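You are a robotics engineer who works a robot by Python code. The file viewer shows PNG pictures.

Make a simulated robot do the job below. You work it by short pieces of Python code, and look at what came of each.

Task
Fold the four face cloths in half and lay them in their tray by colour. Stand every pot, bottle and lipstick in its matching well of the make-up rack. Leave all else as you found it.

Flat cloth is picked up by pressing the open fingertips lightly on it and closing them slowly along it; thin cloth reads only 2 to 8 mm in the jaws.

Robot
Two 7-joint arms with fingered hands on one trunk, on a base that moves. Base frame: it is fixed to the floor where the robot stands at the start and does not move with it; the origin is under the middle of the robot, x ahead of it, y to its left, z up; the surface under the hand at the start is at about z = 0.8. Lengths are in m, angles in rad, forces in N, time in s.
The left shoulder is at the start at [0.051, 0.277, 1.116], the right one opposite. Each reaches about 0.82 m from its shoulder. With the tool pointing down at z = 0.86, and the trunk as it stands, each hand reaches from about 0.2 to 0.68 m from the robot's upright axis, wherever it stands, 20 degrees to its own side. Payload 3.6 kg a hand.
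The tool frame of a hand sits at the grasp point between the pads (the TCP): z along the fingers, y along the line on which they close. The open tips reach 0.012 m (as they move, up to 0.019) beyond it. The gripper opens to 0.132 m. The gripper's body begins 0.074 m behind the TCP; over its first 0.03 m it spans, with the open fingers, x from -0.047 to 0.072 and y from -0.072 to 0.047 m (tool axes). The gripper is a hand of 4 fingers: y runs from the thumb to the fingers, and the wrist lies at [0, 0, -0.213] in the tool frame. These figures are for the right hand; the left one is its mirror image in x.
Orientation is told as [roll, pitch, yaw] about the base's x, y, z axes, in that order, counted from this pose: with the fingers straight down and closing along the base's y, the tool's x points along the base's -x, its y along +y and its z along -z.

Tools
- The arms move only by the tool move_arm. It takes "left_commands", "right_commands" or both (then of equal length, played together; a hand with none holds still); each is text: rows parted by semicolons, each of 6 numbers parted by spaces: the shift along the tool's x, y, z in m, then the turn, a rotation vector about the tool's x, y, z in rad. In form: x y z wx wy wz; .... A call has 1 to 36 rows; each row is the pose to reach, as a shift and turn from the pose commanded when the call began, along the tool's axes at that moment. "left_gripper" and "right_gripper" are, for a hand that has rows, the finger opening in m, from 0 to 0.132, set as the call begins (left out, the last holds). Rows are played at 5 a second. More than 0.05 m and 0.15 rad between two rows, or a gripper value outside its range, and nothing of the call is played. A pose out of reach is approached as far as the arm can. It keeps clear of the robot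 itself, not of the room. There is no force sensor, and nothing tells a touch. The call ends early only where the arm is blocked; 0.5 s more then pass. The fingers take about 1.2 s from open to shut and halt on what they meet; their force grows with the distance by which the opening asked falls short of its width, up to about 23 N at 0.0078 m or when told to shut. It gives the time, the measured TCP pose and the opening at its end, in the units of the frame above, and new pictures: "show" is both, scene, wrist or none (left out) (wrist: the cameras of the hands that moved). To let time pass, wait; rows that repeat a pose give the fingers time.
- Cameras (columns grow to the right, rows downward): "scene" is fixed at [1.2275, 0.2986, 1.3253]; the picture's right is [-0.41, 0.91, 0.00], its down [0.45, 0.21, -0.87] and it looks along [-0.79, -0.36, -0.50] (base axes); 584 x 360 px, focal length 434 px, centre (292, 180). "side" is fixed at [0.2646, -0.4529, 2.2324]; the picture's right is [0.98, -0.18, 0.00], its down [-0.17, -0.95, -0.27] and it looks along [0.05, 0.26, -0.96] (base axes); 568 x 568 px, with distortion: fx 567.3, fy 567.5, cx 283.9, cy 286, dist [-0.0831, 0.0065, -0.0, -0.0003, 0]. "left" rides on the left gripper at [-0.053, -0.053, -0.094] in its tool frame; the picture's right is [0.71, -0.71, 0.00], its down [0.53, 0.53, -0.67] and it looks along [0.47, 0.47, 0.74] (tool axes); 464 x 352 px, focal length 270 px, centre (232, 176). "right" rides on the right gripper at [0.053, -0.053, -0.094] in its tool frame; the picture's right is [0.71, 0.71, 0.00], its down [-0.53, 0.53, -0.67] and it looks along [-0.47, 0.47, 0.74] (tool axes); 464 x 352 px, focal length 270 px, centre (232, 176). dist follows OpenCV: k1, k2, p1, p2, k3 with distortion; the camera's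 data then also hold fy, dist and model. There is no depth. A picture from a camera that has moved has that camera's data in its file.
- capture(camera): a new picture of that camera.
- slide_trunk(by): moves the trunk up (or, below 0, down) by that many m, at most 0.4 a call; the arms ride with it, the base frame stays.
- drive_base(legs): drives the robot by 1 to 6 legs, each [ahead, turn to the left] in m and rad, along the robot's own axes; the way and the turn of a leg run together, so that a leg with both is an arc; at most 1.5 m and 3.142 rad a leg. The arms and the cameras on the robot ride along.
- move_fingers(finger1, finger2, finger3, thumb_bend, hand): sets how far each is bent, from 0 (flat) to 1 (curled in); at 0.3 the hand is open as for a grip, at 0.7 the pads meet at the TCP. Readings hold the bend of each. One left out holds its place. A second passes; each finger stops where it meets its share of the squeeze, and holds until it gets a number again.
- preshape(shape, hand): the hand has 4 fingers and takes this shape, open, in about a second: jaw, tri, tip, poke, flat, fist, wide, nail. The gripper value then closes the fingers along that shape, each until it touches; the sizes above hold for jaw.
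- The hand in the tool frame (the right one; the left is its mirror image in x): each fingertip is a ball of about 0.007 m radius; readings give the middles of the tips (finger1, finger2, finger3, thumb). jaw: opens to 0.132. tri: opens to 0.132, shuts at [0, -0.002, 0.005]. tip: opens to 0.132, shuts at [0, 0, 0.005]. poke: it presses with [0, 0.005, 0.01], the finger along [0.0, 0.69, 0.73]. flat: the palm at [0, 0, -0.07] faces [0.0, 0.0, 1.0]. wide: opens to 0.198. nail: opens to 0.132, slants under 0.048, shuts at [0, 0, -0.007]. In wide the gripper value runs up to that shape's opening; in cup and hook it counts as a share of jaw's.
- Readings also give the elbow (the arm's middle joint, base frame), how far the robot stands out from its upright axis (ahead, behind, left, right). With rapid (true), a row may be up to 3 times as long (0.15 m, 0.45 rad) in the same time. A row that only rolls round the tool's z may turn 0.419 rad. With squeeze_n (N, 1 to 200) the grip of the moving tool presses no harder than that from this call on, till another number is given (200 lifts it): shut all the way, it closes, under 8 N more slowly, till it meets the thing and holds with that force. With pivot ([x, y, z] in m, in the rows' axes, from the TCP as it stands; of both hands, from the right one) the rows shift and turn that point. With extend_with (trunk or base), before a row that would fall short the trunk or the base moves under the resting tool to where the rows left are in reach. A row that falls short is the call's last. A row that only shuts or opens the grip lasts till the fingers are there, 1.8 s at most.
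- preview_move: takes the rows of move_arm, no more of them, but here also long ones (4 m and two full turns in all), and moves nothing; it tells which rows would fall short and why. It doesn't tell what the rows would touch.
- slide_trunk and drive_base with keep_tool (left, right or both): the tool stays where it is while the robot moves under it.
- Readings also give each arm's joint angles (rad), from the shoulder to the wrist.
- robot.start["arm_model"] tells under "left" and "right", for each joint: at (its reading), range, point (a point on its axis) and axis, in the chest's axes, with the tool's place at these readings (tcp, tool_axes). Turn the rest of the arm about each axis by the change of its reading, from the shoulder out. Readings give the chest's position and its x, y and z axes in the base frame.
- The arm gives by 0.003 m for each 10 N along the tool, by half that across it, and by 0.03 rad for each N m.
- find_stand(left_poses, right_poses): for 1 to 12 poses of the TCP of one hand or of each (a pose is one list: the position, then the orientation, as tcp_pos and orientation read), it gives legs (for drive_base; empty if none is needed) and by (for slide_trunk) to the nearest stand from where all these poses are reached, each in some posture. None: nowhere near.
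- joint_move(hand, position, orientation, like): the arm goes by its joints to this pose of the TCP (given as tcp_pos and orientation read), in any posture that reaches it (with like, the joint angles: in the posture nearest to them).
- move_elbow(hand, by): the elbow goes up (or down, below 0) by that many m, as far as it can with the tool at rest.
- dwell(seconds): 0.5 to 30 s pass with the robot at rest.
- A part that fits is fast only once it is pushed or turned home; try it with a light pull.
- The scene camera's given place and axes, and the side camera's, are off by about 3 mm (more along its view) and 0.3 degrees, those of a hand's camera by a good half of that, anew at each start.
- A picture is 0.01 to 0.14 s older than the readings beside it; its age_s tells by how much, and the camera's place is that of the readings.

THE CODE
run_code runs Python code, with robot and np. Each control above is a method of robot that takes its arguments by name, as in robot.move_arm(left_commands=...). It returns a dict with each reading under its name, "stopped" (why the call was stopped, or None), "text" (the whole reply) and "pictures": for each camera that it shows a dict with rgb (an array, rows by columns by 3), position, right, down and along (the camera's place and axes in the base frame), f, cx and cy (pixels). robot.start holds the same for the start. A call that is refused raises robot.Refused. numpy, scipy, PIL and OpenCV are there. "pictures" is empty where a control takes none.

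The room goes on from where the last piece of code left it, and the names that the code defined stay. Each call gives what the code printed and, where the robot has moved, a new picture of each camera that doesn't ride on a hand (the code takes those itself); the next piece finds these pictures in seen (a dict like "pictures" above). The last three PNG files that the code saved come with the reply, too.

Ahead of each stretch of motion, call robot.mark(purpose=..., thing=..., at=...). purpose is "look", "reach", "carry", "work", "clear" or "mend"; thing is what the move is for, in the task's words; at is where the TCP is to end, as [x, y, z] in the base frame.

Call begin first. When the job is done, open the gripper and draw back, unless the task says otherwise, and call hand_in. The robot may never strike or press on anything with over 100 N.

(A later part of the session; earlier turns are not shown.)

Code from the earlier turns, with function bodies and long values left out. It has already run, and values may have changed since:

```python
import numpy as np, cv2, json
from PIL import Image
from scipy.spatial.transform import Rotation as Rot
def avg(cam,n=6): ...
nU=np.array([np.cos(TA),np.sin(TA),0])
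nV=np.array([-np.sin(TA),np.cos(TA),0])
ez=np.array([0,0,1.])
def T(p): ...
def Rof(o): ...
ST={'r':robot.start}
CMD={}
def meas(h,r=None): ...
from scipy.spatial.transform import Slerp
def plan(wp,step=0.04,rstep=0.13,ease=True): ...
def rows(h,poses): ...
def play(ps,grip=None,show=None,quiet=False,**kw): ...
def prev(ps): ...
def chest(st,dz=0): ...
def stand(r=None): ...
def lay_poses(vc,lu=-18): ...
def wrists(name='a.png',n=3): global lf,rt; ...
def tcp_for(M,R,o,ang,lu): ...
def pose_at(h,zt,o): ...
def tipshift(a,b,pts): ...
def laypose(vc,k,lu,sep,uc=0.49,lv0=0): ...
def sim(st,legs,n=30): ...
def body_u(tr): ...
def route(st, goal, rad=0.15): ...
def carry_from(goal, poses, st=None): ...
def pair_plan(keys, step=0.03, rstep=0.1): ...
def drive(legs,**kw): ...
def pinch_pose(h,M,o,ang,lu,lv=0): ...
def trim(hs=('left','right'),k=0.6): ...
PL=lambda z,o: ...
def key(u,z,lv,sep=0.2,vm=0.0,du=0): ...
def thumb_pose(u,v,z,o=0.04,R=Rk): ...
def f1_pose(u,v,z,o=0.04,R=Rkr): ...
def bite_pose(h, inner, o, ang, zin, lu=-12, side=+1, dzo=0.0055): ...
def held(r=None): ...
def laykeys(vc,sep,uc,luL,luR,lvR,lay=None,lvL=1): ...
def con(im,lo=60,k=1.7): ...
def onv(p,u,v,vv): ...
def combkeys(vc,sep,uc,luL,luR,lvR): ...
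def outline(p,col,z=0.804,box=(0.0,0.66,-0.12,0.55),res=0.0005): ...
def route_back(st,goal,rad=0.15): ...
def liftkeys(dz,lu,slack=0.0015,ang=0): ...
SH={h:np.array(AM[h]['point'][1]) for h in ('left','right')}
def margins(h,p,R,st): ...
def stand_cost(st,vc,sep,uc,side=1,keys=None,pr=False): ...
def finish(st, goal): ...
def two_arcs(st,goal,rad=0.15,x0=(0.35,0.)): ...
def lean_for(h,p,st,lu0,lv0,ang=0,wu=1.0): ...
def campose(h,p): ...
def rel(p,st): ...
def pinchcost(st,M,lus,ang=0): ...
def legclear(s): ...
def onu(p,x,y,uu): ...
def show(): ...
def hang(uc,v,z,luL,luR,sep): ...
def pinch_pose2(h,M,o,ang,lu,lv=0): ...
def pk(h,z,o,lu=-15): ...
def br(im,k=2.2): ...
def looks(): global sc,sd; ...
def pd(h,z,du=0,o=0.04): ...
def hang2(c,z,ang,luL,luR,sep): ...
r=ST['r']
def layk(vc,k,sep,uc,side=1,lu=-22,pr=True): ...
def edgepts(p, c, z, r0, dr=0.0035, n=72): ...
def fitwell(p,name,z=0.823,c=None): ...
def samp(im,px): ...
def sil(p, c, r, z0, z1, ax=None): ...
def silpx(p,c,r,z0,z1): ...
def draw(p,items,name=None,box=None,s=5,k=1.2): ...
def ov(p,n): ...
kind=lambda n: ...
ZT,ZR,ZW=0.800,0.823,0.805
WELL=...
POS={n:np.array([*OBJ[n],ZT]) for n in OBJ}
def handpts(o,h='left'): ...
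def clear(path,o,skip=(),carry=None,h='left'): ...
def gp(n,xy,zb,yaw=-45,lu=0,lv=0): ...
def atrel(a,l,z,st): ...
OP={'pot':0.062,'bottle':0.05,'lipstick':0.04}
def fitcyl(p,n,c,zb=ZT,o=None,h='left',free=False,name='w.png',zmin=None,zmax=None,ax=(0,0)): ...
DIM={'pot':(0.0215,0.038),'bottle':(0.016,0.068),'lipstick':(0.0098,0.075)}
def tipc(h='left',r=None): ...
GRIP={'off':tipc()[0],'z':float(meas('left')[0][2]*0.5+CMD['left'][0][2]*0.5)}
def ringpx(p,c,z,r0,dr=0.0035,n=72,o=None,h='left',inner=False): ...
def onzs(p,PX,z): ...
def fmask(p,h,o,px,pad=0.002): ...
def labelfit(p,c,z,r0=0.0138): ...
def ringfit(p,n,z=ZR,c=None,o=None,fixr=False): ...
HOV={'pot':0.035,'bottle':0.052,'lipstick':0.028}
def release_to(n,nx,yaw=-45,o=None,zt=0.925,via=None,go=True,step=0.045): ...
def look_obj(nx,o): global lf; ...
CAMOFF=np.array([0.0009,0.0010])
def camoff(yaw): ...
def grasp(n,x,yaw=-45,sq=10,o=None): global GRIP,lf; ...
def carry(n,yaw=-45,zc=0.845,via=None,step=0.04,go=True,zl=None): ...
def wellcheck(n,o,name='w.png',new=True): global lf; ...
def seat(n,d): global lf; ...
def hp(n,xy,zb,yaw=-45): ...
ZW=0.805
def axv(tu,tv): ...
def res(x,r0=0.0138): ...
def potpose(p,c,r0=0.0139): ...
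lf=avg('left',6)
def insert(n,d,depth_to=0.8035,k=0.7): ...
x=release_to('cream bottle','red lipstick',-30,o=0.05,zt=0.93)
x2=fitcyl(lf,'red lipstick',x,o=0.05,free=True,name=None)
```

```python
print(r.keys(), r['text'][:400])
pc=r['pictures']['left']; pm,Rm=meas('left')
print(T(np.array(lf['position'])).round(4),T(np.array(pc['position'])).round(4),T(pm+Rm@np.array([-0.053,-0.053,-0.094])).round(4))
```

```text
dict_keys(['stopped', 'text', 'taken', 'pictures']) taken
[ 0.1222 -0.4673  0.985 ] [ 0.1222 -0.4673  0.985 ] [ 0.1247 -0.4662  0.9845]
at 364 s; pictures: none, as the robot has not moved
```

```python
s0=robot.start; p0,R0_=np.array(s0['left_tcp_pos']),Rof(s0['left_orientation']); c0=s0['pictures']['left']
CP=R0_.T@(np.array(c0['position'])-p0); CB=R0_.T@np.array([c0['right'],c0['down'],c0['along']]).T; print(CP.round(4))
def settled(p):
    U,_,Vt=np.linalg.svd(np.array([p['right'],p['down'],p['along']]).T@CB.T); R=U@Vt; return np.array(p['position'])-R@CP,R
ps_,Rs_=settled(lf); e=ps_-CMD['left'][0]; print(T(ps_).round(4),np.array([e@nU,e@nV,e[2]]).round(4))
def nudge(n,d,k=0.6,zf=0.8215):
    global lf
    p,R=CMD['left']; pm=settled(lf)[0]; s=d[0]*nU+d[1]*nV+k*np.r_[(pm-p)[:2],0]; z=zf+GRIP['z']-ZT; want=pm+d[0]*nU+d[1]*nV
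    play({'left':[(np.r_[(p+s)[:2],z],R)]},quiet=True); lf=avg('left',3); e=settled(lf)[0]-want; print('left over mm',(np.array([e@nU,e@nV])*1000).round(1),'foot z',round(settled(lf)[0][2]-GRIP['z']+ZT,4)); return -np.array([e@nU,e@nV])
def insert(n,d,depth_to=0.8038,k=0.5):
    p,R=CMD['left']; pm=settled(lf)[0]; zb=0.5*(p[2]+pm[2])-(GRIP['z']-ZT); dz=zb-depth_to; s=d[0]*nU+d[1]*nV+k*np.r_[(pm-p)[:2],0]
    print('err',(np.array([(pm-p)@nU,(pm-p)@nV])*1000).round(1),'shift',(np.array([s@nU,s@nV])*1000).round(1))
    ps={'left':[(p+s-ez*0.002,R),(p+s-ez*0.007,R),(p+s-ez*(0.007+(dz-0.007)*0.45),R),(p+s-ez*(0.007+(dz-0.007)*0.85),R),(p+s-ez*dz,R)]}
    r=play(ps); print('tips',tipc(),'foot z by arm',round(meas('left')[0][2]-(GRIP['z']-ZT),4))
d2=nudge('red lipstick',np.array([-0.0014,0.0016]))
```

```text
[-0.0527 -0.0547 -0.0941]
[ 0.1617 -0.4022  0.891 ] [ 0.0039 -0.0022  0.0007]
left over mm [ 1.5 -0.8] foot z 0.8207
at 365 s; pictures: scene, side
```

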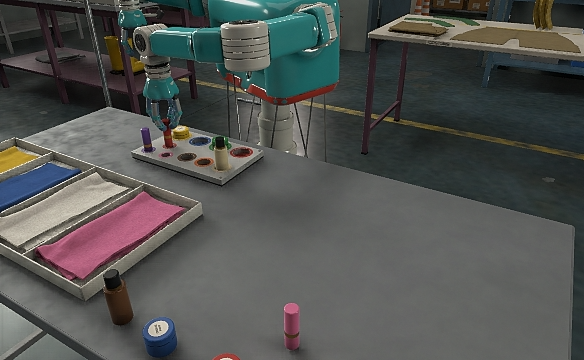

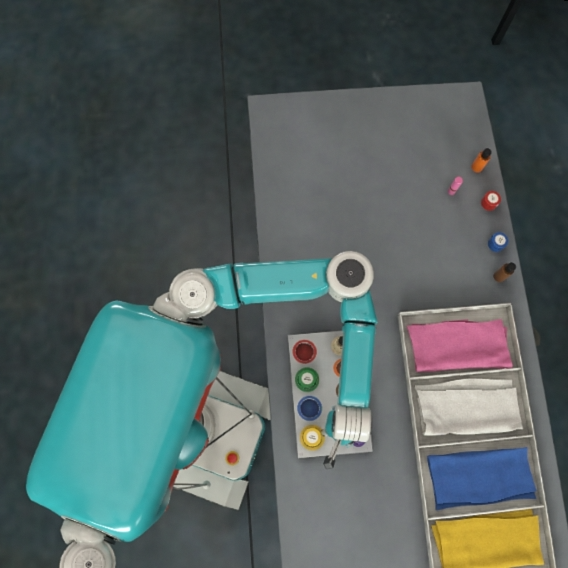

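```python
print(T(settled(lf)[0]).round(4),T(meas('left')[0]).round(4),T(CMD['left'][0]).round(4))
DIM['lipstick']=(0.0102,0.073)
d=wellcheck('red lipstick',0.02)
```

```text
[ 0.1618 -0.4014  0.8854] [ 0.162  -0.4008  0.8856] [ 0.1587 -0.3998  0.8862]
red lipstick fit [ 0.1624 -0.4014  0.0102  0.    ] n 21 mad px 0.3
red lipstick fit [ 0.1624 -0.4016  0.0102  0.    ] n 18 mad px 0.21
foot by touch [ 0.1627 -0.4016  0.8209] by camera [ 0.1624 -0.4016] well map [ 0.1592 -0.4006] seen (array([ 0.1606, -0.4017,  0.0186]), 47, 0.1)
[('blue pot', [1.2, -1.5], 32), ('orange bottle', [1.1, -0.5], 20), ('brown bottle', [1.4, -0.6], 16), ('purple lipstick', [1.4, -1.0], 40)]
well - foot, mm: camera [-1.8 -0. ] touch [-2.1 -0.1]
at 365 s; pictures: w.png
```

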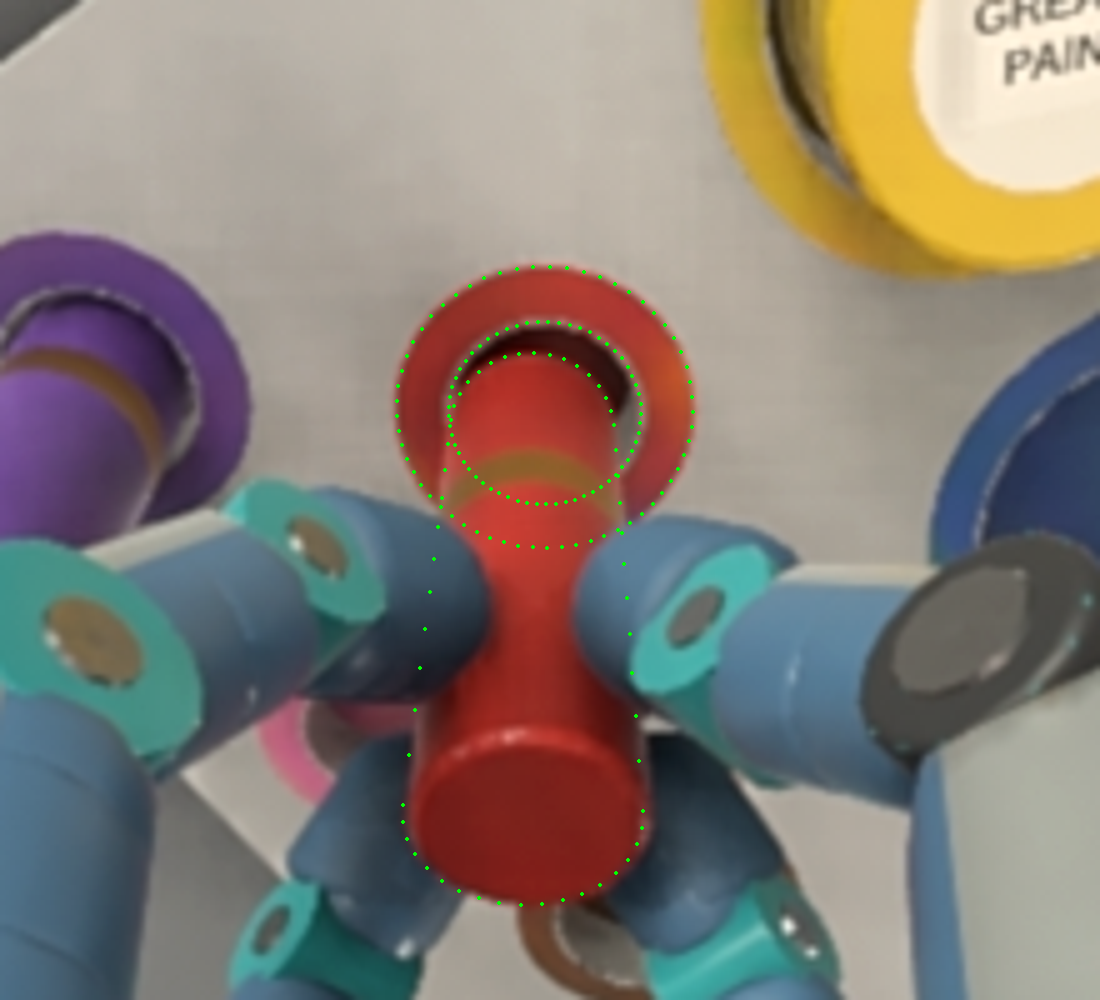

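```python
p,R=CMD['left']; dz=p[2]-(GRIP['z']-ZT)-0.8040
play({'left':[(p-0.0013*nU-0.001*ez,R),(p-0.0013*nU-0.005*ez,R),(p-0.0003*nU-0.011*ez,R),(p+0.0005*nU-(dz-0.0015)*ez,R),(p+0.0005*nU-dz*ez,R)]})
print('tips',tipc(),'foot z by arm',round(meas('left')[0][2]-(GRIP['z']-ZT),4))
def seatpic():
    global lf
    lf=avg('left',3); a=Image.fromarray(lf['rgb']).crop((122,20,342,220)).resize((880,800),Image.BICUBIC)
    b=Image.fromarray(br(avg('scene',3)['rgb'],1.2)).crop((125,95,275,195)).resize((1200,800),Image.BICUBIC)
    Image.fromarray(np.concatenate([np.array(a),np.array(b)[:,:1100]],1)).save('w.png')
seatpic()
```

```text
left uvz [ 0.1624 -0.3978  0.8702] err mm [3.1902 1.9312 1.45  ] rot 0.003 open 0.0154 q [ 1.48  0.82 -1.34  1.86 -1.58  1.47 -1.12] elb [ 0.19 -0.11  1.12]
t 366.2 stopped None
tips (array([-0.0009,  0.0004,  0.0051]), array([0.0146, 0.0146])) foot z by arm 0.8054
at 366 s; pictures: scene, side, w.png
```

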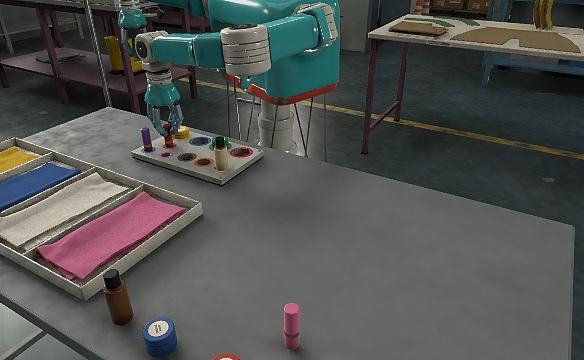

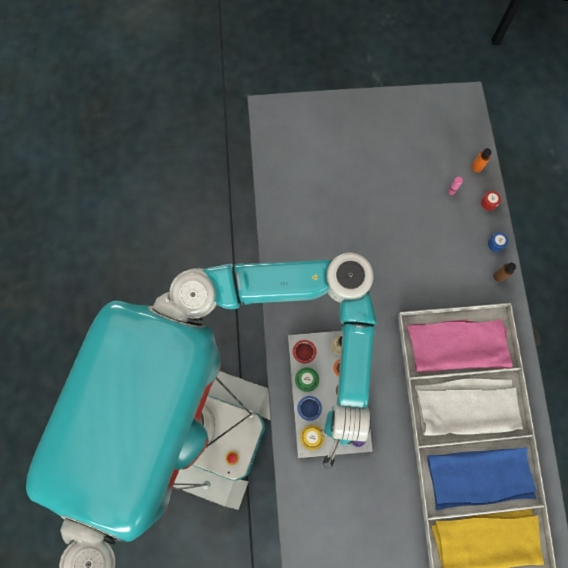

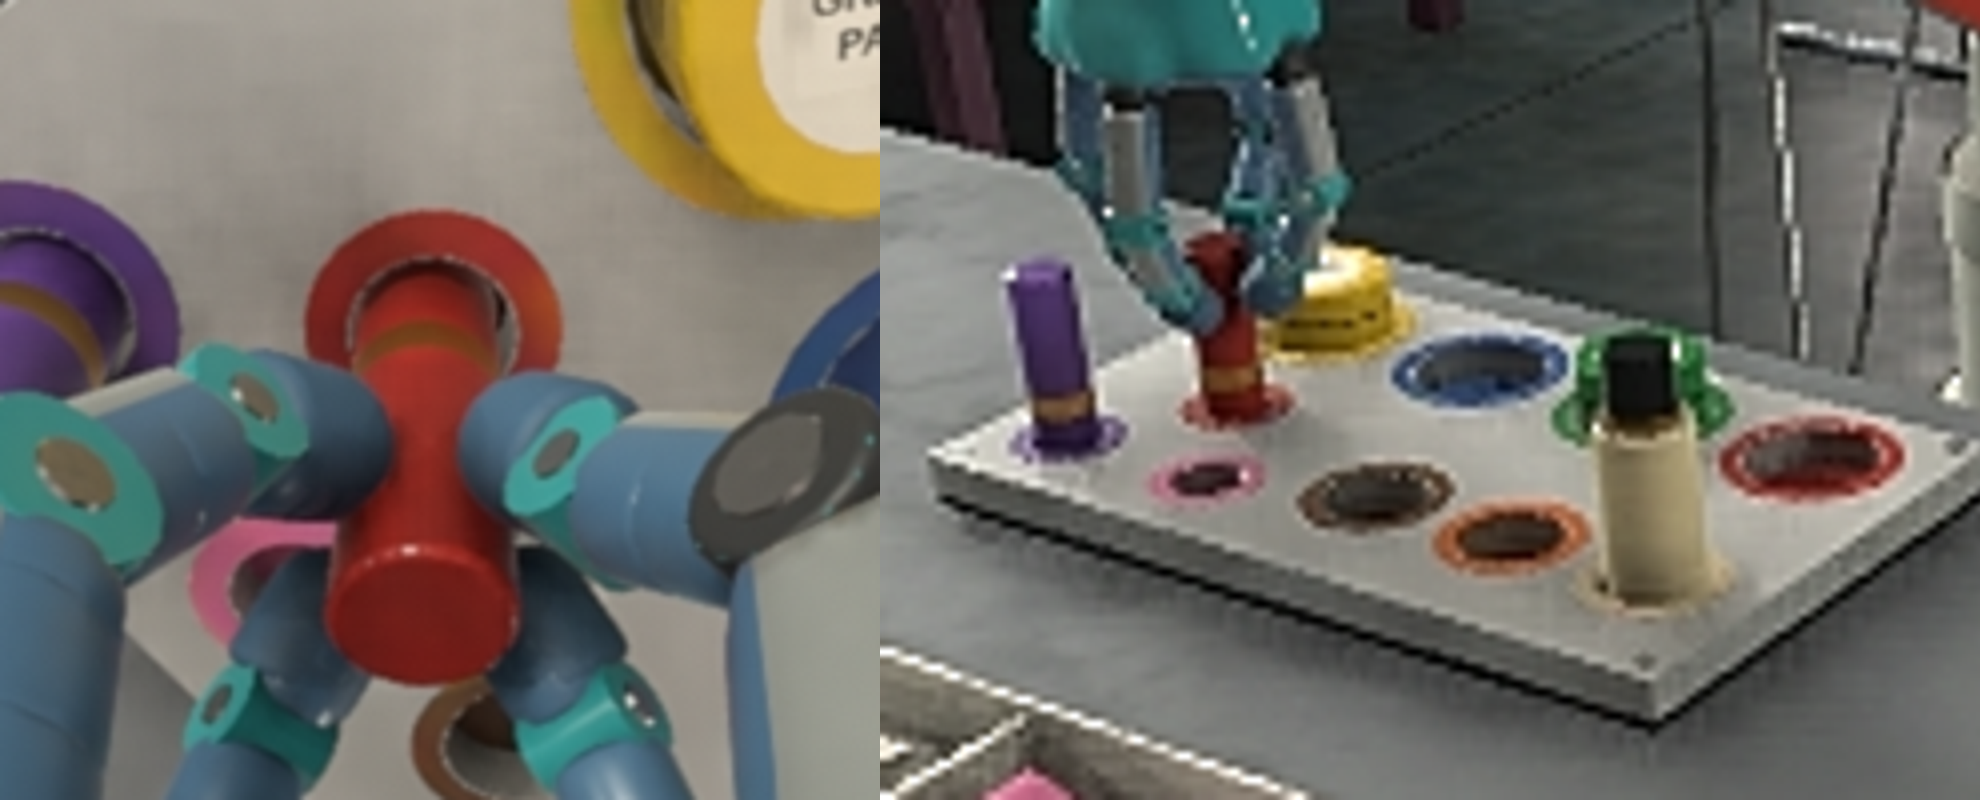

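```python
print(stand(), SH)
far=['blue pot','red pot','pink lipstick','brown bottle','orange bottle']
best=[]
for u0 in (-0.17,-0.19,-0.21):
  for v0 in np.arange(-0.12,0.16,0.02):
    for h in np.radians(np.arange(-80,-15,5)):
        st=(u0,v0,h); m=[]
        c,Rc=chest(st)
        for n in far:
            for xy,zb in ((POS[n],ZT),(POS[n],ZT+0.05),(WELL[n],ZW),(WELL[n],ZW+0.05)):
                p,R=gp(n,xy,zb); a,b=margins('left',p,R,st); m.append(min(a,b,0.59-a-0.25))
        best.append((min(m),u0,round(v0,2),round(np.degrees(h))))
print(sorted(best)[::-1][:25])
```

```text
[ -0.2907  -0.3471 -24.0365] {'left': array([0.0389, 0.277 , 0.0198]), 'right': array([ 0.0364, -0.2796,  0.0113])}
[(np.float64(-0.18240596030351586), -0.17, np.float64(-0.12), -80), (np.float64(-0.18283305050974674), -0.17, np.float64(-0.12), -75), (np.float64(-0.18326009752742567), -0.17, np.float64(-0.12), -70), (np.float64(-0.18368710043822745), -0.17, np.float64(-0.12), -65), (np.float64(-0.18411405832540095), -0.17, np.float64(-0.12), -60), (np.float64(-0.18454097027376726), -0.17, np.float64(-0.12), -55), (np.float64(-0.18496783536971717), -0.17, np.float64(-0.12), -50), (np.float64(-0.18539465270120725), -0.17, np.float64(-0.12), -45), (np.float64(-0.1858214213577596), -0.17, np.float64(-0.12), -40), (np.float64(-0.18624814043045734), -0.17, np.float64(-0.12), -35), (np.float64(-0.18667480901194222), -0.17, np.float64(-0.12), -30), (np.float64(-0.18710142619641335), -0.17, np.float64(-0.12), -25), (np.float64(-0.1875279910796237), -0.17, np.float64(-0.12), -20), (np.float64(-0.18797113923036368), -0.17, np.float64(-0.1), -80), (np.float64(-0.18839738196669586), -0.17, np.float64(-0.1), -75), (np.float64(-0.188823566322306), -0.17, np.float64(-0.1), -70), (np.float64(-0.1892496914051336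), -0.17, np.float64(-0.1), -65), (np.float64(-0.18967575632465172), -0.17, np.float64(-0.1), -60), (np.float64(-0.1901017601918642), -0.17, np.float64(-0.1), -55), (np.float64(-0.1905277021193046), -0.17, np.float64(-0.1), -50), (np.float64(-0.19095358122103134), -0.17, np.float64(-0.1), -45), (np.float64(-0.19137939661262737), -0.17, np.float64(-0.1), -40), (np.float64(-0.19180514741119603), -0.17, np.float64(-0.1), -35), (np.float64(-0.19223083273535901), -0.17, np.float64(-0.1), -30), (np.float64(-0.19265645170525403), -0.17, np.float64(-0.1), -25)]
at 366 s; pictures: none, as the robot has not moved
```

```python
best=[]
for u0 in (-0.15,-0.17,-0.19,-0.21):
  for v0 in np.arange(-0.2,0.16,0.02):
    for h in np.arange(-80,-10,5):
        st=(u0,v0,h); m=[]
        for n in far:
            for xy,zb in ((POS[n],ZT),(POS[n],ZT+0.05),(WELL[n],ZW),(WELL[n],ZW+0.05)):
                p,R=gp(n,xy,zb); a,b=margins('left',p,R,st); m.append(min(a,b,0.59-a-0.25))
        best.append((round(float(min(m)),3),u0,float(round(v0,2)),int(h)))
for u0 in (-0.15,-0.17,-0.19,-0.21): print([b for b in sorted(best)[::-1] if b[1]==u0][:12])
st=(-0.18,0,-55)
for n in far: print(n,[np.round(margins('left',*gp(n,xy,zb),st),3) for xy,zb in ((POS[n],ZT),(WELL[n],ZW))])
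```

```text
[(0.063, -0.15, 0.08, -75), (0.062, -0.15, 0.12, -80), (0.061, -0.15, 0.06, -70), (0.06, -0.15, 0.1, -75), (0.059, -0.15, 0.1, -80), (0.055, -0.15, 0.14, -80), (0.055, -0.15, 0.08, -70), (0.055, -0.15, 0.04, -65), (0.053, -0.15, 0.12, -75), (0.051, -0.15, 0.02, -65), (0.049, -0.15, 0.06, -65), (0.048, -0.15, 0.1, -70)]
[(0.044, -0.17, 0.08, -75), (0.043, -0.17, 0.12, -80), (0.043, -0.17, 0.1, -80), (0.042, -0.17, 0.06, -70), (0.041, -0.17, 0.1, -75), (0.037, -0.17, 0.14, -80), (0.037, -0.17, 0.08, -80), (0.037, -0.17, 0.06, -75), (0.036, -0.17, 0.08, -70), (0.036, -0.17, 0.04, -65), (0.036, -0.17, 0.04, -70), (0.034, -0.17, 0.12, -75)]
[(0.025, -0.19, 0.1, -80), (0.025, -0.19, 0.08, -75), (0.024, -0.19, 0.12, -80), (0.023, -0.19, 0.06, -70), (0.022, -0.19, 0.1, -75), (0.019, -0.19, 0.06, -75), (0.018, -0.19, 0.14, -80), (0.018, -0.19, 0.08, -70), (0.018, -0.19, 0.08, -80), (0.017, -0.19, 0.04, -65), (0.017, -0.19, 0.04, -70), (0.015, -0.19, 0.12, -75)]
[(0.006, -0.21, 0.08, -75), (0.005, -0.21, 0.12, -80), (0.005, -0.21, 0.1, -80), (0.004, -0.21, 0.06, -70), (0.003, -0.21, 0.1, -75), (-0.0, -0.21, 0.06, -75), (-0.001, -0.21, 0.14, -80), (-0.001, -0.21, 0.08, -70), (-0.001, -0.21, 0.08, -80), (-0.002, -0.21, 0.04, -65), (-0.002, -0.21, 0.04, -70), (-0.003, -0.21, 0.12, -75)]
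blue pot [array([0.02, 0.34]), array([0.119, 0.096])]
red pot [array([0.022, 0.39 ]), array([0.257, 0.167])]
pink lipstick [array([0.117, 0.485]), array([0.084, 0.124])]
brown bottle [array([0.009, 0.291]), array([0.143, 0.157])]
orange bottle [array([0.015, 0.428]), array([0.197, 0.192])]
at 366 s; pictures: none, as the robot has not moved
```

```python
POS['red lipstick']=np.r_[0.1605,-0.4005,ZW]
trim(('left',),0.8); p,R=CMD['left']; pm=meas('left')[0]
up=(np.r_[p[:2],0.955],R)
ps=plan({'left':[up]},0.04); print(clear(ps['left'],0.04,skip=('red lipstick',)))
robot.mark(purpose='clear',thing='red lipstick',at=up[0].tolist())
play({'left':[(p+0.0003*ez,R)]},grip={'left':0.04},quiet=True); play(ps)
robot.mark(purpose='reach',thing='blue pot',at=gp('blue pot',POS['blue pot'],ZT)[0].tolist())
drive([[0.0,float(np.radians(-76))]])
print(finish(stand(),(-0.165,0.065,-66)))
```

```text
clear: [('purple lipstick', 0.015), ('yellow pot', 0.027), ('rack', 0.044)]
0.01514961367897426
left uvz [ 0.1614 -0.3976  0.9535] err mm [-0.3868  0.5854 -1.5   ] rot 0.001 open 0.0388 q [ 1.6   0.87 -1.24  1.85 -1.42  1.59 -1.14] elb [ 0.18 -0.11  1.16]
t 368.5 stopped None
stand [  -0.2277   -0.3583 -101.2712] stopped None t 372.9 chest [0.0119, -0.371, 1.0926]
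[[-0.36039758423285423, 0.0], [-0.07138122541270041, 0.6155989263200656]]
at 373 s; pictures: scene, side
```

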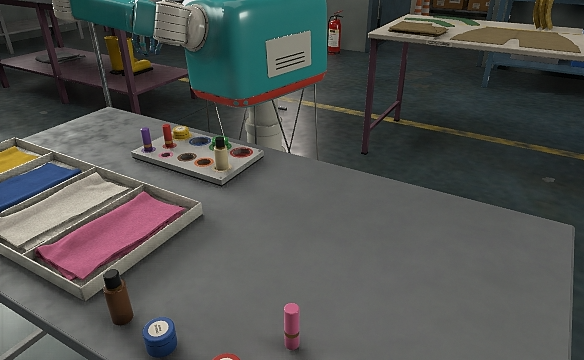

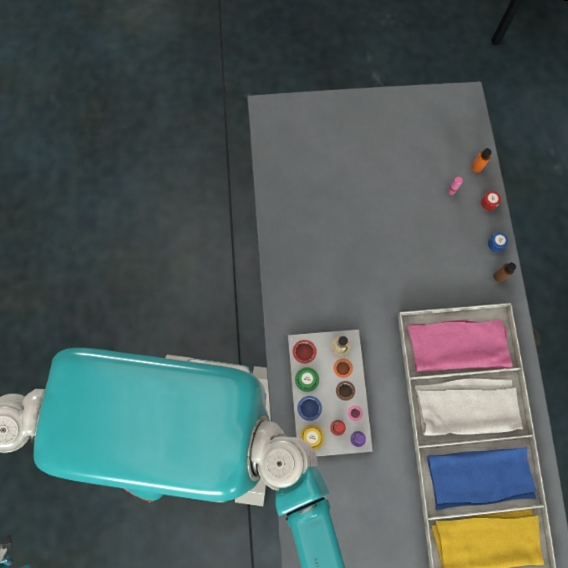

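```python
legs=[[-0.425,float(np.radians(6.5))],[0.0,float(np.radians(28))]]
S=sim(stand(),legs); print(S[:,0].max(),S[-1],min(legclear(s) for s in S))
drive(legs)
st=stand()
for n in far: print(n,[np.round(margins('left',*gp(n,xy,zb),st),3) for xy,zb in ((POS[n],ZT),(WELL[n],ZW))])
print(T(meas('left')[0]).round(3),ST['r']['left_orientation'])
```

```text
-0.1683799667390582 [ -0.1684   0.0623 -66.7712] 0.1302702195239482
stand [ -0.1991   0.0523 -66.1489] stopped None t 377.3 chest [0.0927, 0.0317, 1.0929]
blue pot [array([0.019, 0.383]), array([0.118, 0.141])]
red pot [array([0.021, 0.433]), array([0.257, 0.212])]
pink lipstick [array([0.117, 0.529]), array([0.084, 0.169])]
brown bottle [array([0.008, 0.334]), array([0.142, 0.202])]
orange bottle [array([0.014, 0.471]), array([0.196, 0.237])]
[ 0.102 -0.292  0.954] [0.001, 0.0, -2.141]
at 377 s; pictures: scene, side
```

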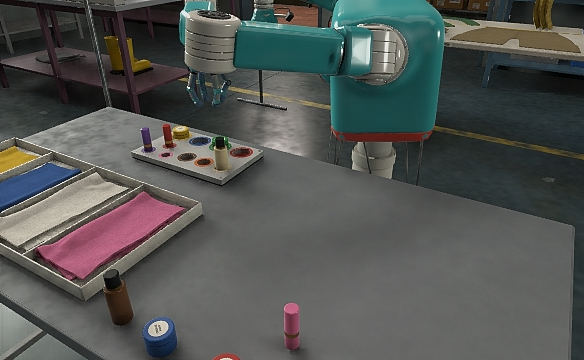

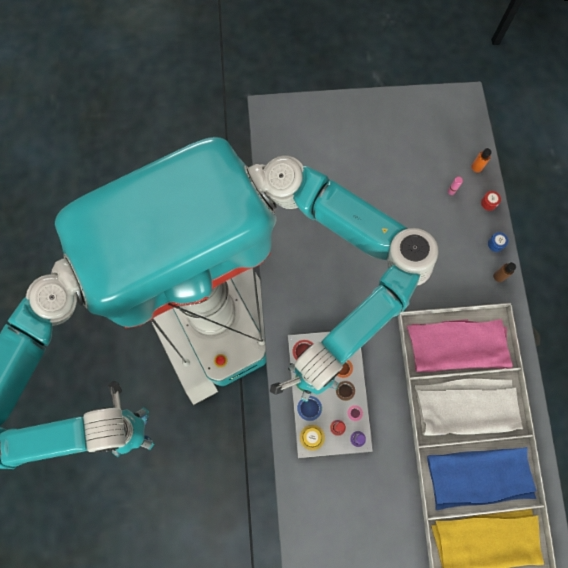

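```python
import io,contextlib
def qclear(*a,**k):
    with contextlib.redirect_stdout(io.StringIO()): return clear(*a,**k)
P0={k:v.copy() for k,v in POS.items()}; C0=CMD['left']
for n in far:
    t=robot.preview_move(left_commands=rows('left',[gp(n,POS[n],ZT+0.09,-45),gp(n,POS[n],ZT,-45)]))['text'].split('\n')[0]; print(n,t[:250])
    out=[];out2=[]
    for yaw in range(-120,1,10):
        g=gp(n,WELL[n],ZW,yaw); CMD['left']=(g[0]+0.06*ez,g[1]); out.append((yaw,round(float(qclear([g],OP[kind(n)],skip=(n,'rack','table')))*1000)))
        g=gp(n,POS[n],ZT,yaw); CMD['left']=(g[0]+0.06*ez,g[1]); out2.append(round(float(qclear([g],OP[kind(n)],skip=(n,'table')))*1000)); CMD['left']=C0
    print('  place',out); print('  pick',out2); POS[n]=np.r_[WELL[n],ZW]
POS.update(P0)
```

```text
blue pot every row is in reach
  place [(-120, 7), (-110, 1), (-100, -3), (-90, -5), (-80, -3), (-70, 1), (-60, 8), (-50, 8), (-40, 5), (-30, 7), (-20, 1), (-10, -3), (0, -5)]
  pick [21, 14, 9, 8, 12, 19, 23, 21, 22, 21, 14, 9, 8]
red pot every row is in reach
  place [(-120, 9), (-110, 3), (-100, -2), (-90, -4), (-80, -2), (-70, 1), (-60, 8), (-50, 15), (-40, 17), (-30, 9), (-20, 3), (-10, -2), (0, -4)]
  pick [29, 28, 31, 28, 28, 32, 38, 41, 34, 29, 28, 31, 28]
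pink lipstick every row is in reach
  place [(-120, 6), (-110, 8), (-100, 3), (-90, 2), (-80, 3), (-70, 0), (-60, -4), (-50, -4), (-40, 0), (-30, 6), (-20, 8), (-10, 3), (0, 2)]
  pick [47, 54, 62, 59, 52, 46, 42, 41, 42, 47, 54, 62, 59]
brown bottle every row is in reach
  place [(-120, 21), (-110, 17), (-100, 9), (-90, 2), (-80, -4), (-70, -5), (-60, -2), (-50, 5), (-40, 13), (-30, 21), (-20, 17), (-10, 9), (0, 2)]
  pick [45, 43, 42, 41, 42, 43, 46, 50, 49, 45, 43, 42, 41]
orange bottle every row is in reach
  place [(-120, 4), (-110, -2), (-100, -10), (-90, -15), (-80, -10), (-70, -2), (-60, 5), (-50, 12), (-40, 12), (-30, 4), (-20, -2), (-10, -10), (0, -15)]
  pick [347, 343, 340, 340, 340, 334, 329, 327, 327, 329, 334, 340, 340]
at 377 s; pictures: scene, side
```

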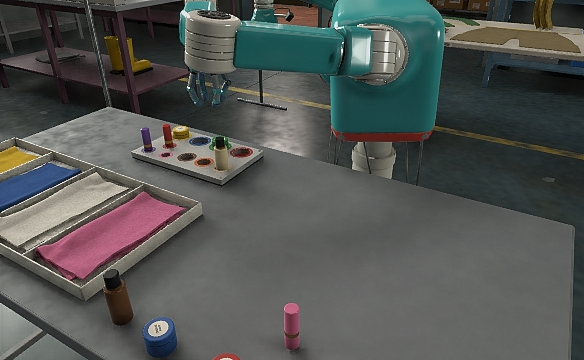

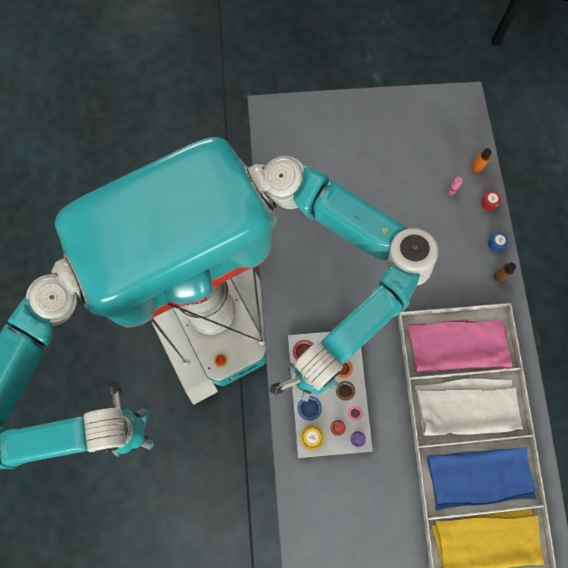

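```python
n='blue pot'; yaw=-55; hv=gp(n,POS[n],ZT+HOV['pot']+0.005,yaw); p,R=CMD['left']
e=hv[0]-p; e[2]=0; e/=np.linalg.norm(e); Rm=Slerp([0,1],Rot.from_matrix([R,hv[1]]))
wp=[(np.r_[(hv[0]-0.07*e)[:2],0.935],Rm(0.92).as_matrix()),(np.r_[(hv[0]-0.015*e)[:2],0.905],hv[1]),hv]
ps=plan({'left':wp},0.045); c=clear(ps['left'],0.062); t=robot.preview_move(left_commands=rows('left',ps['left']))['text']; print(len(ps['left']),t[:100])
assert c>0.008 and t.startswith('every')
robot.mark(purpose='reach',thing=n,at=gp(n,POS[n],ZT,yaw)[0].tolist())
play(ps,grip={'left':0.062}); x=look_obj(n,0.062); potpose(lf,[x[0],x[1],0.838]);
```

```text
clear: [('blue pot', 0.028), ('brown bottle', 0.032), ('cream bottle', 0.04)]
17 every row is in reach
left fingertips at the last pose, as now bent (base frame): [[0.93, -0.073, 0.
left uvz [0.6372 0.0424 0.874 ] err mm [1.2282 0.4079 0.    ] rot 0.005 open 0.061 q [ 1.04  1.7  -1.45  0.93 -1.09  1.31 -1.97] elb [0.39 0.17 1.15]
t 381.1 stopped None
blue pot fit [0.6378 0.0411 0.0215 0.    ] n 52 mad px 0.54
label [0.6374 0.0399 0.0141]
shift mm [ 1.4 -2.1]
top [0.6372 0.0391 0.8396] lean u,v deg [-0.2 -0.5] foot [0.6373 0.0394 0.8016] rms 0.05
at 381 s; pictures: scene, side, w.png
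```

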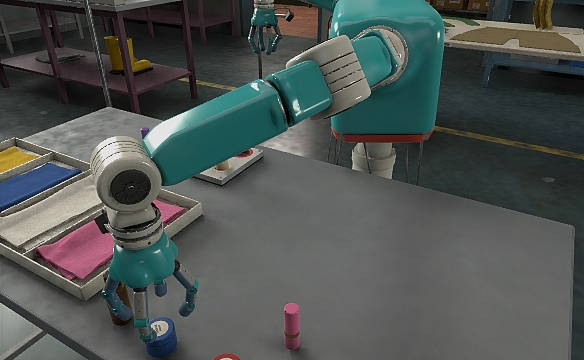

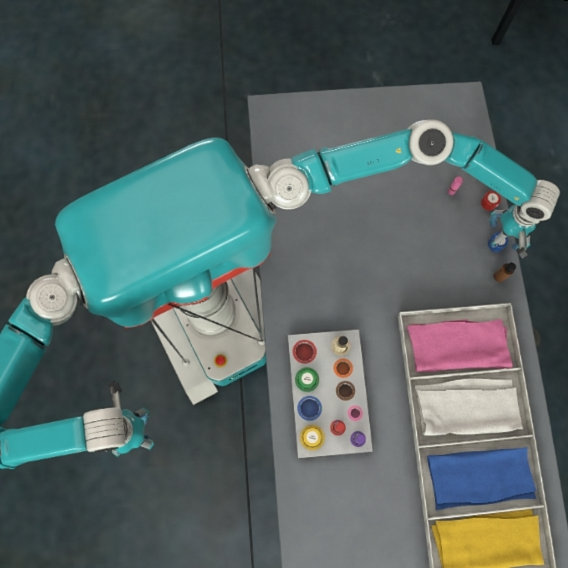

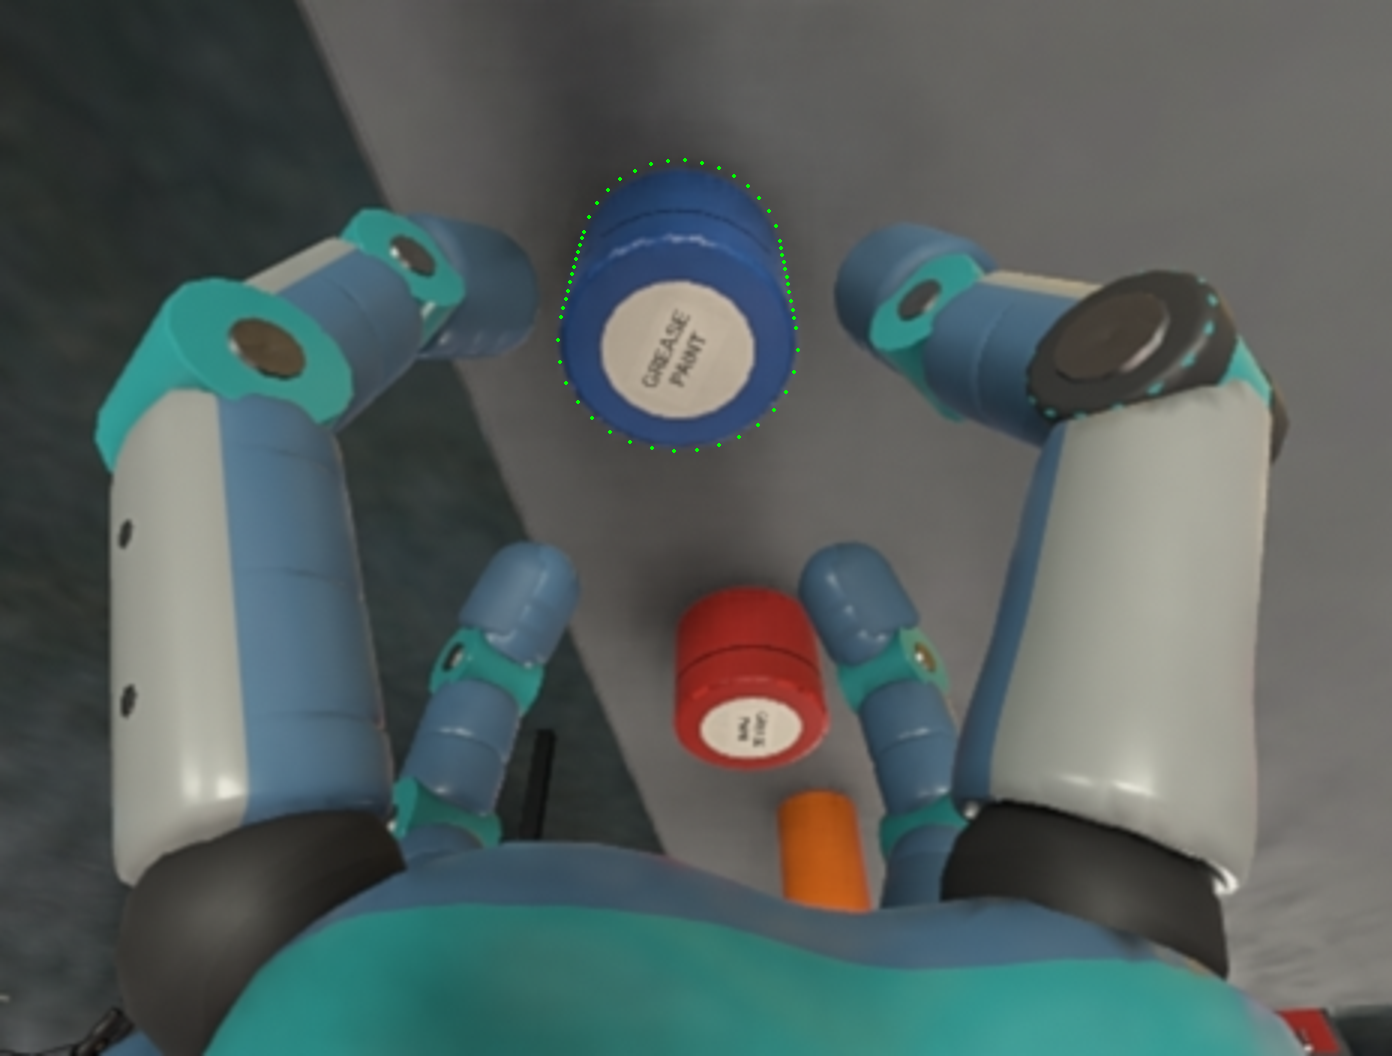

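```python
grasp('blue pot',np.array([0.6376,0.0402]),-55,sq=10,o=0.062)
ps=carry('blue pot',-55,zc=0.868,zl=0.862,step=0.045,go=False)
ps=carry('blue pot',-55,zc=0.878,zl=0.862,step=0.045,go=False)
```

```text
clear: [('brown bottle', 0.021), ('table', 0.021), ('red pot', 0.056)]
left uvz [0.6349 0.0391 0.832 ] err mm [-1.5911 -0.3065 -2.    ] rot 0.005 open 0.0372 q [ 0.96  1.65 -1.46  0.91 -1.06  1.22 -1.98] elb [0.38 0.17 1.13]
t 383.6 stopped None
grip (array([0.0006, 0.0006, 0.0051]), array([0.026 , 0.0258])) 0.833
clear: [('rack', 0.007), ('cream bottle', 0.011), ('brown bottle', 0.013)]
18 every row is in reach
clear: [('rack', 0.007), ('brown bottle', 0.013), ('cream bottle', 0.017)]
18 every row is in reach
at 384 s; pictures: scene, side, w.png
```

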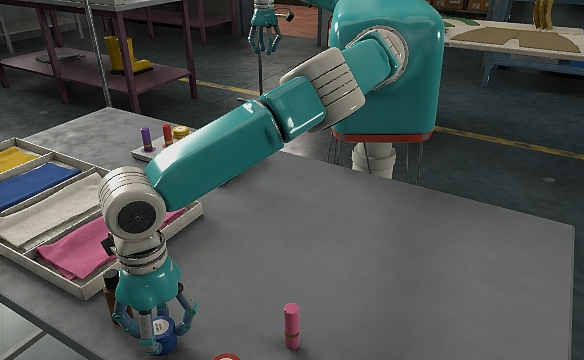

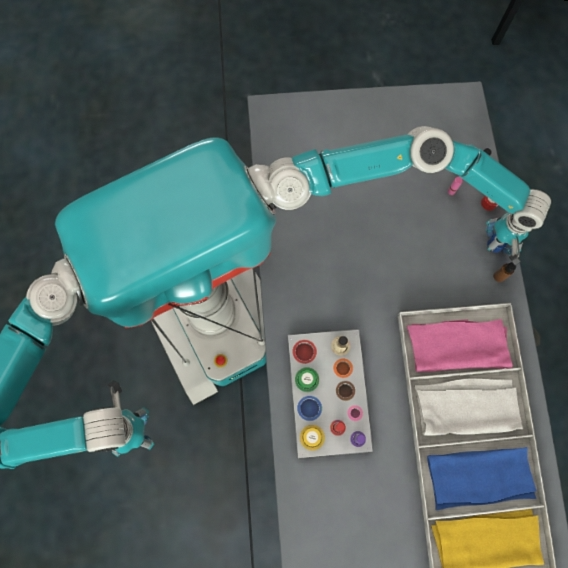

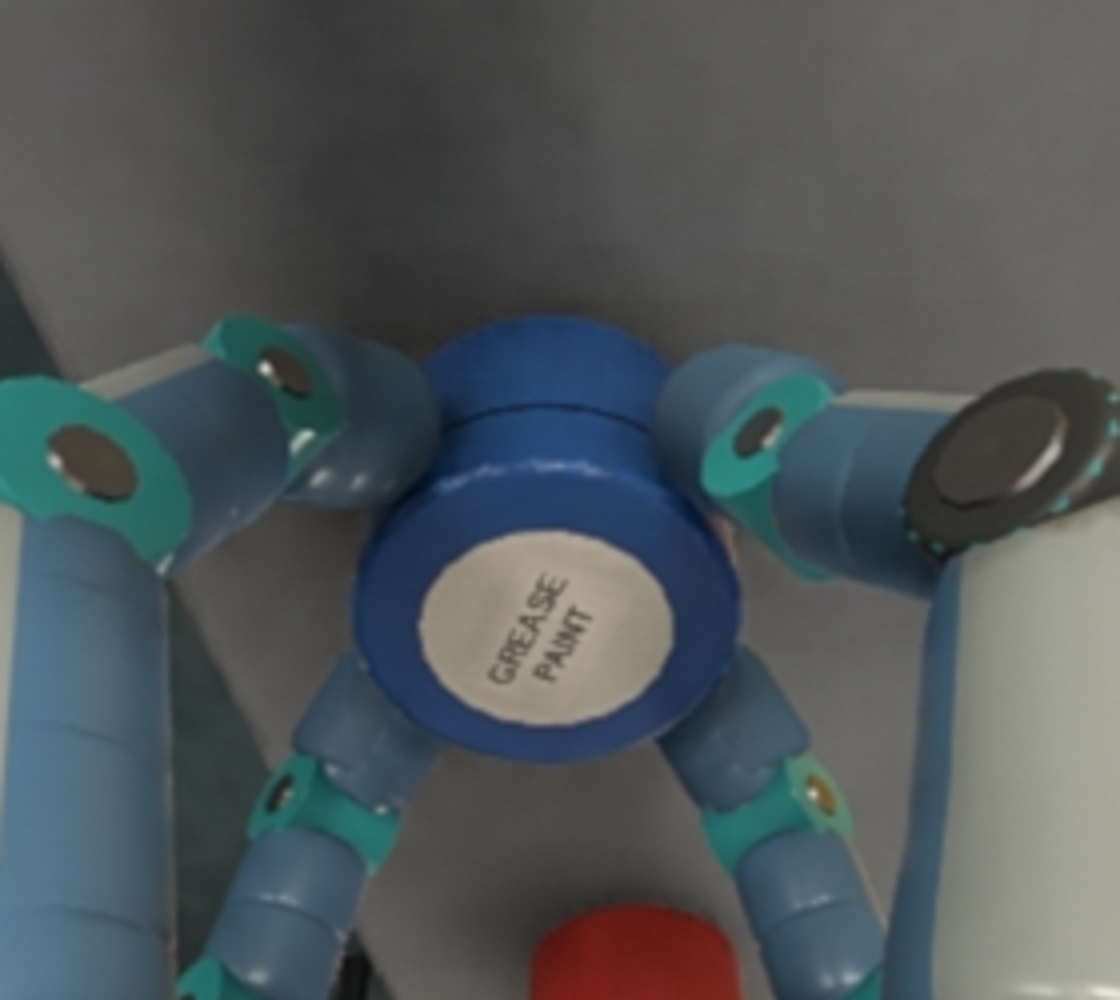

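```python
GRIP['z']=0.8323
d=carry('blue pot',-55,zc=0.892,zl=0.885,step=0.045)
p,R=meas('left'); top,n_,ft=potpose(lf,[*WELL['blue pot'],p[2]-GRIP['z']+0.838])
print(T(settled(lf)[0]).round(4),T(CMD['left'][0]).round(4))
```

```text
clear: [('rack', 0.007), ('red lipstick', 0.019), ('yellow pot', 0.02)]
19 every row is in reach
left uvz [ 0.0952 -0.3519  0.8541] err mm [ 1.0672 -2.1716 -3.7   ] rot 0.006 open 0.0364 q [ 1.5   0.66 -1.37  1.56 -1.57  1.45 -0.18] elb [ 0.27 -0.13  1.1 ]
t 387.9 stopped None
blue pot fit [ 0.0961 -0.3502  0.0215  0.    ] n 18 mad px 0.26
label [ 0.0955 -0.3535  0.0137]
foot by touch [ 0.0954 -0.3511  0.8218] by camera [ 0.0955 -0.3535] well map [ 0.0951 -0.3483] seen None
[('red pot', [0.6, -3.9], 42), ('cream bottle', [-0.5, -4.0], 16), ('red lipstick', [0.8, -0.5], 29)]
well - foot, mm: camera [-0.4  5.2] touch [-0.3  2.8]
top [ 0.0959 -0.3518  0.8577] lean u,v deg [-0.2 -1.5] foot [ 0.096  -0.3508  0.8197] rms 0.05
[ 0.0959 -0.3517  0.8525] [ 0.0941 -0.3497  0.8578]
at 388 s; pictures: scene, side, w.png
```

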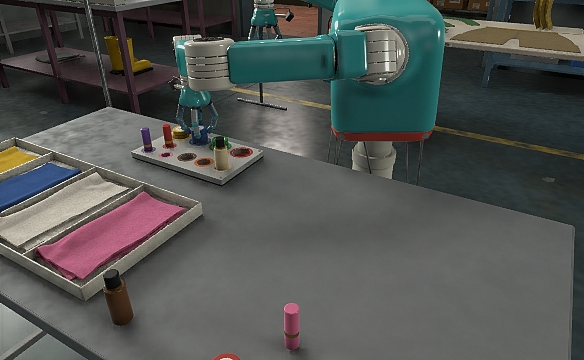

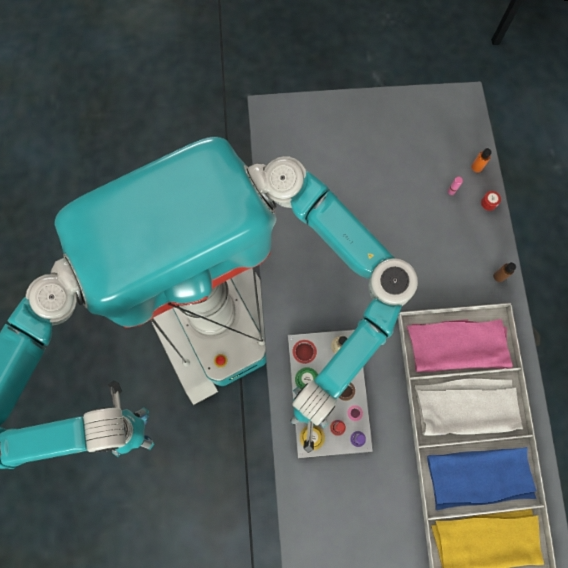

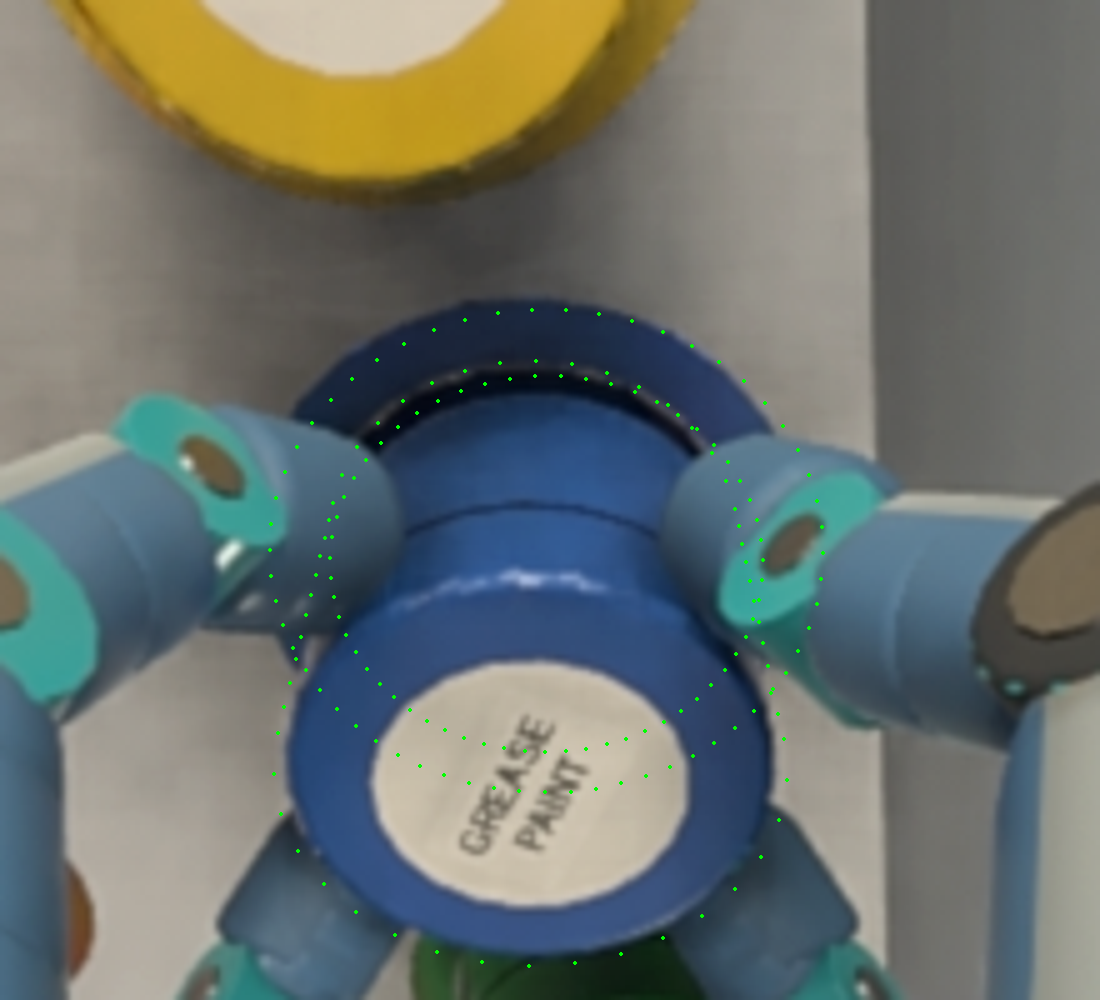

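```python
p,R=CMD['left']; s=0.0006*nU-0.0003*nV; dz=p[2]-(GRIP['z']-ZT)-0.8052
play({'left':[(p+s-0.003*ez,R),(p+s-0.008*ez,R),(p+s-0.014*ez,R),(p+s-(dz-0.0015)*ez,R),(p+s-dz*ez,R)]})
print('tips',tipc(),'foot z by arm',round(meas('left')[0][2]-(GRIP['z']-ZT),4)); seatpic(); potpose(lf,[*WELL['blue pot'],0.843]);
```

```text
left uvz [ 0.0948 -0.3514  0.8378] err mm [ 0.0195 -1.4138  0.3   ] rot 0.001 open 0.0364 q [ 1.47  0.65 -1.38  1.55 -1.6   1.42 -0.18] elb [ 0.27 -0.13  1.1 ]
t 389.3 stopped None
tips (array([0.0004, 0.0009, 0.0051]), array([0.0255, 0.0255])) foot z by arm 0.8055
top [ 0.0948 -0.3527  0.8434] lean u,v deg [-0.1 -0.7] foot [ 0.0949 -0.3522  0.8054] rms 0.046
at 389 s; pictures: scene, side, w.png
```

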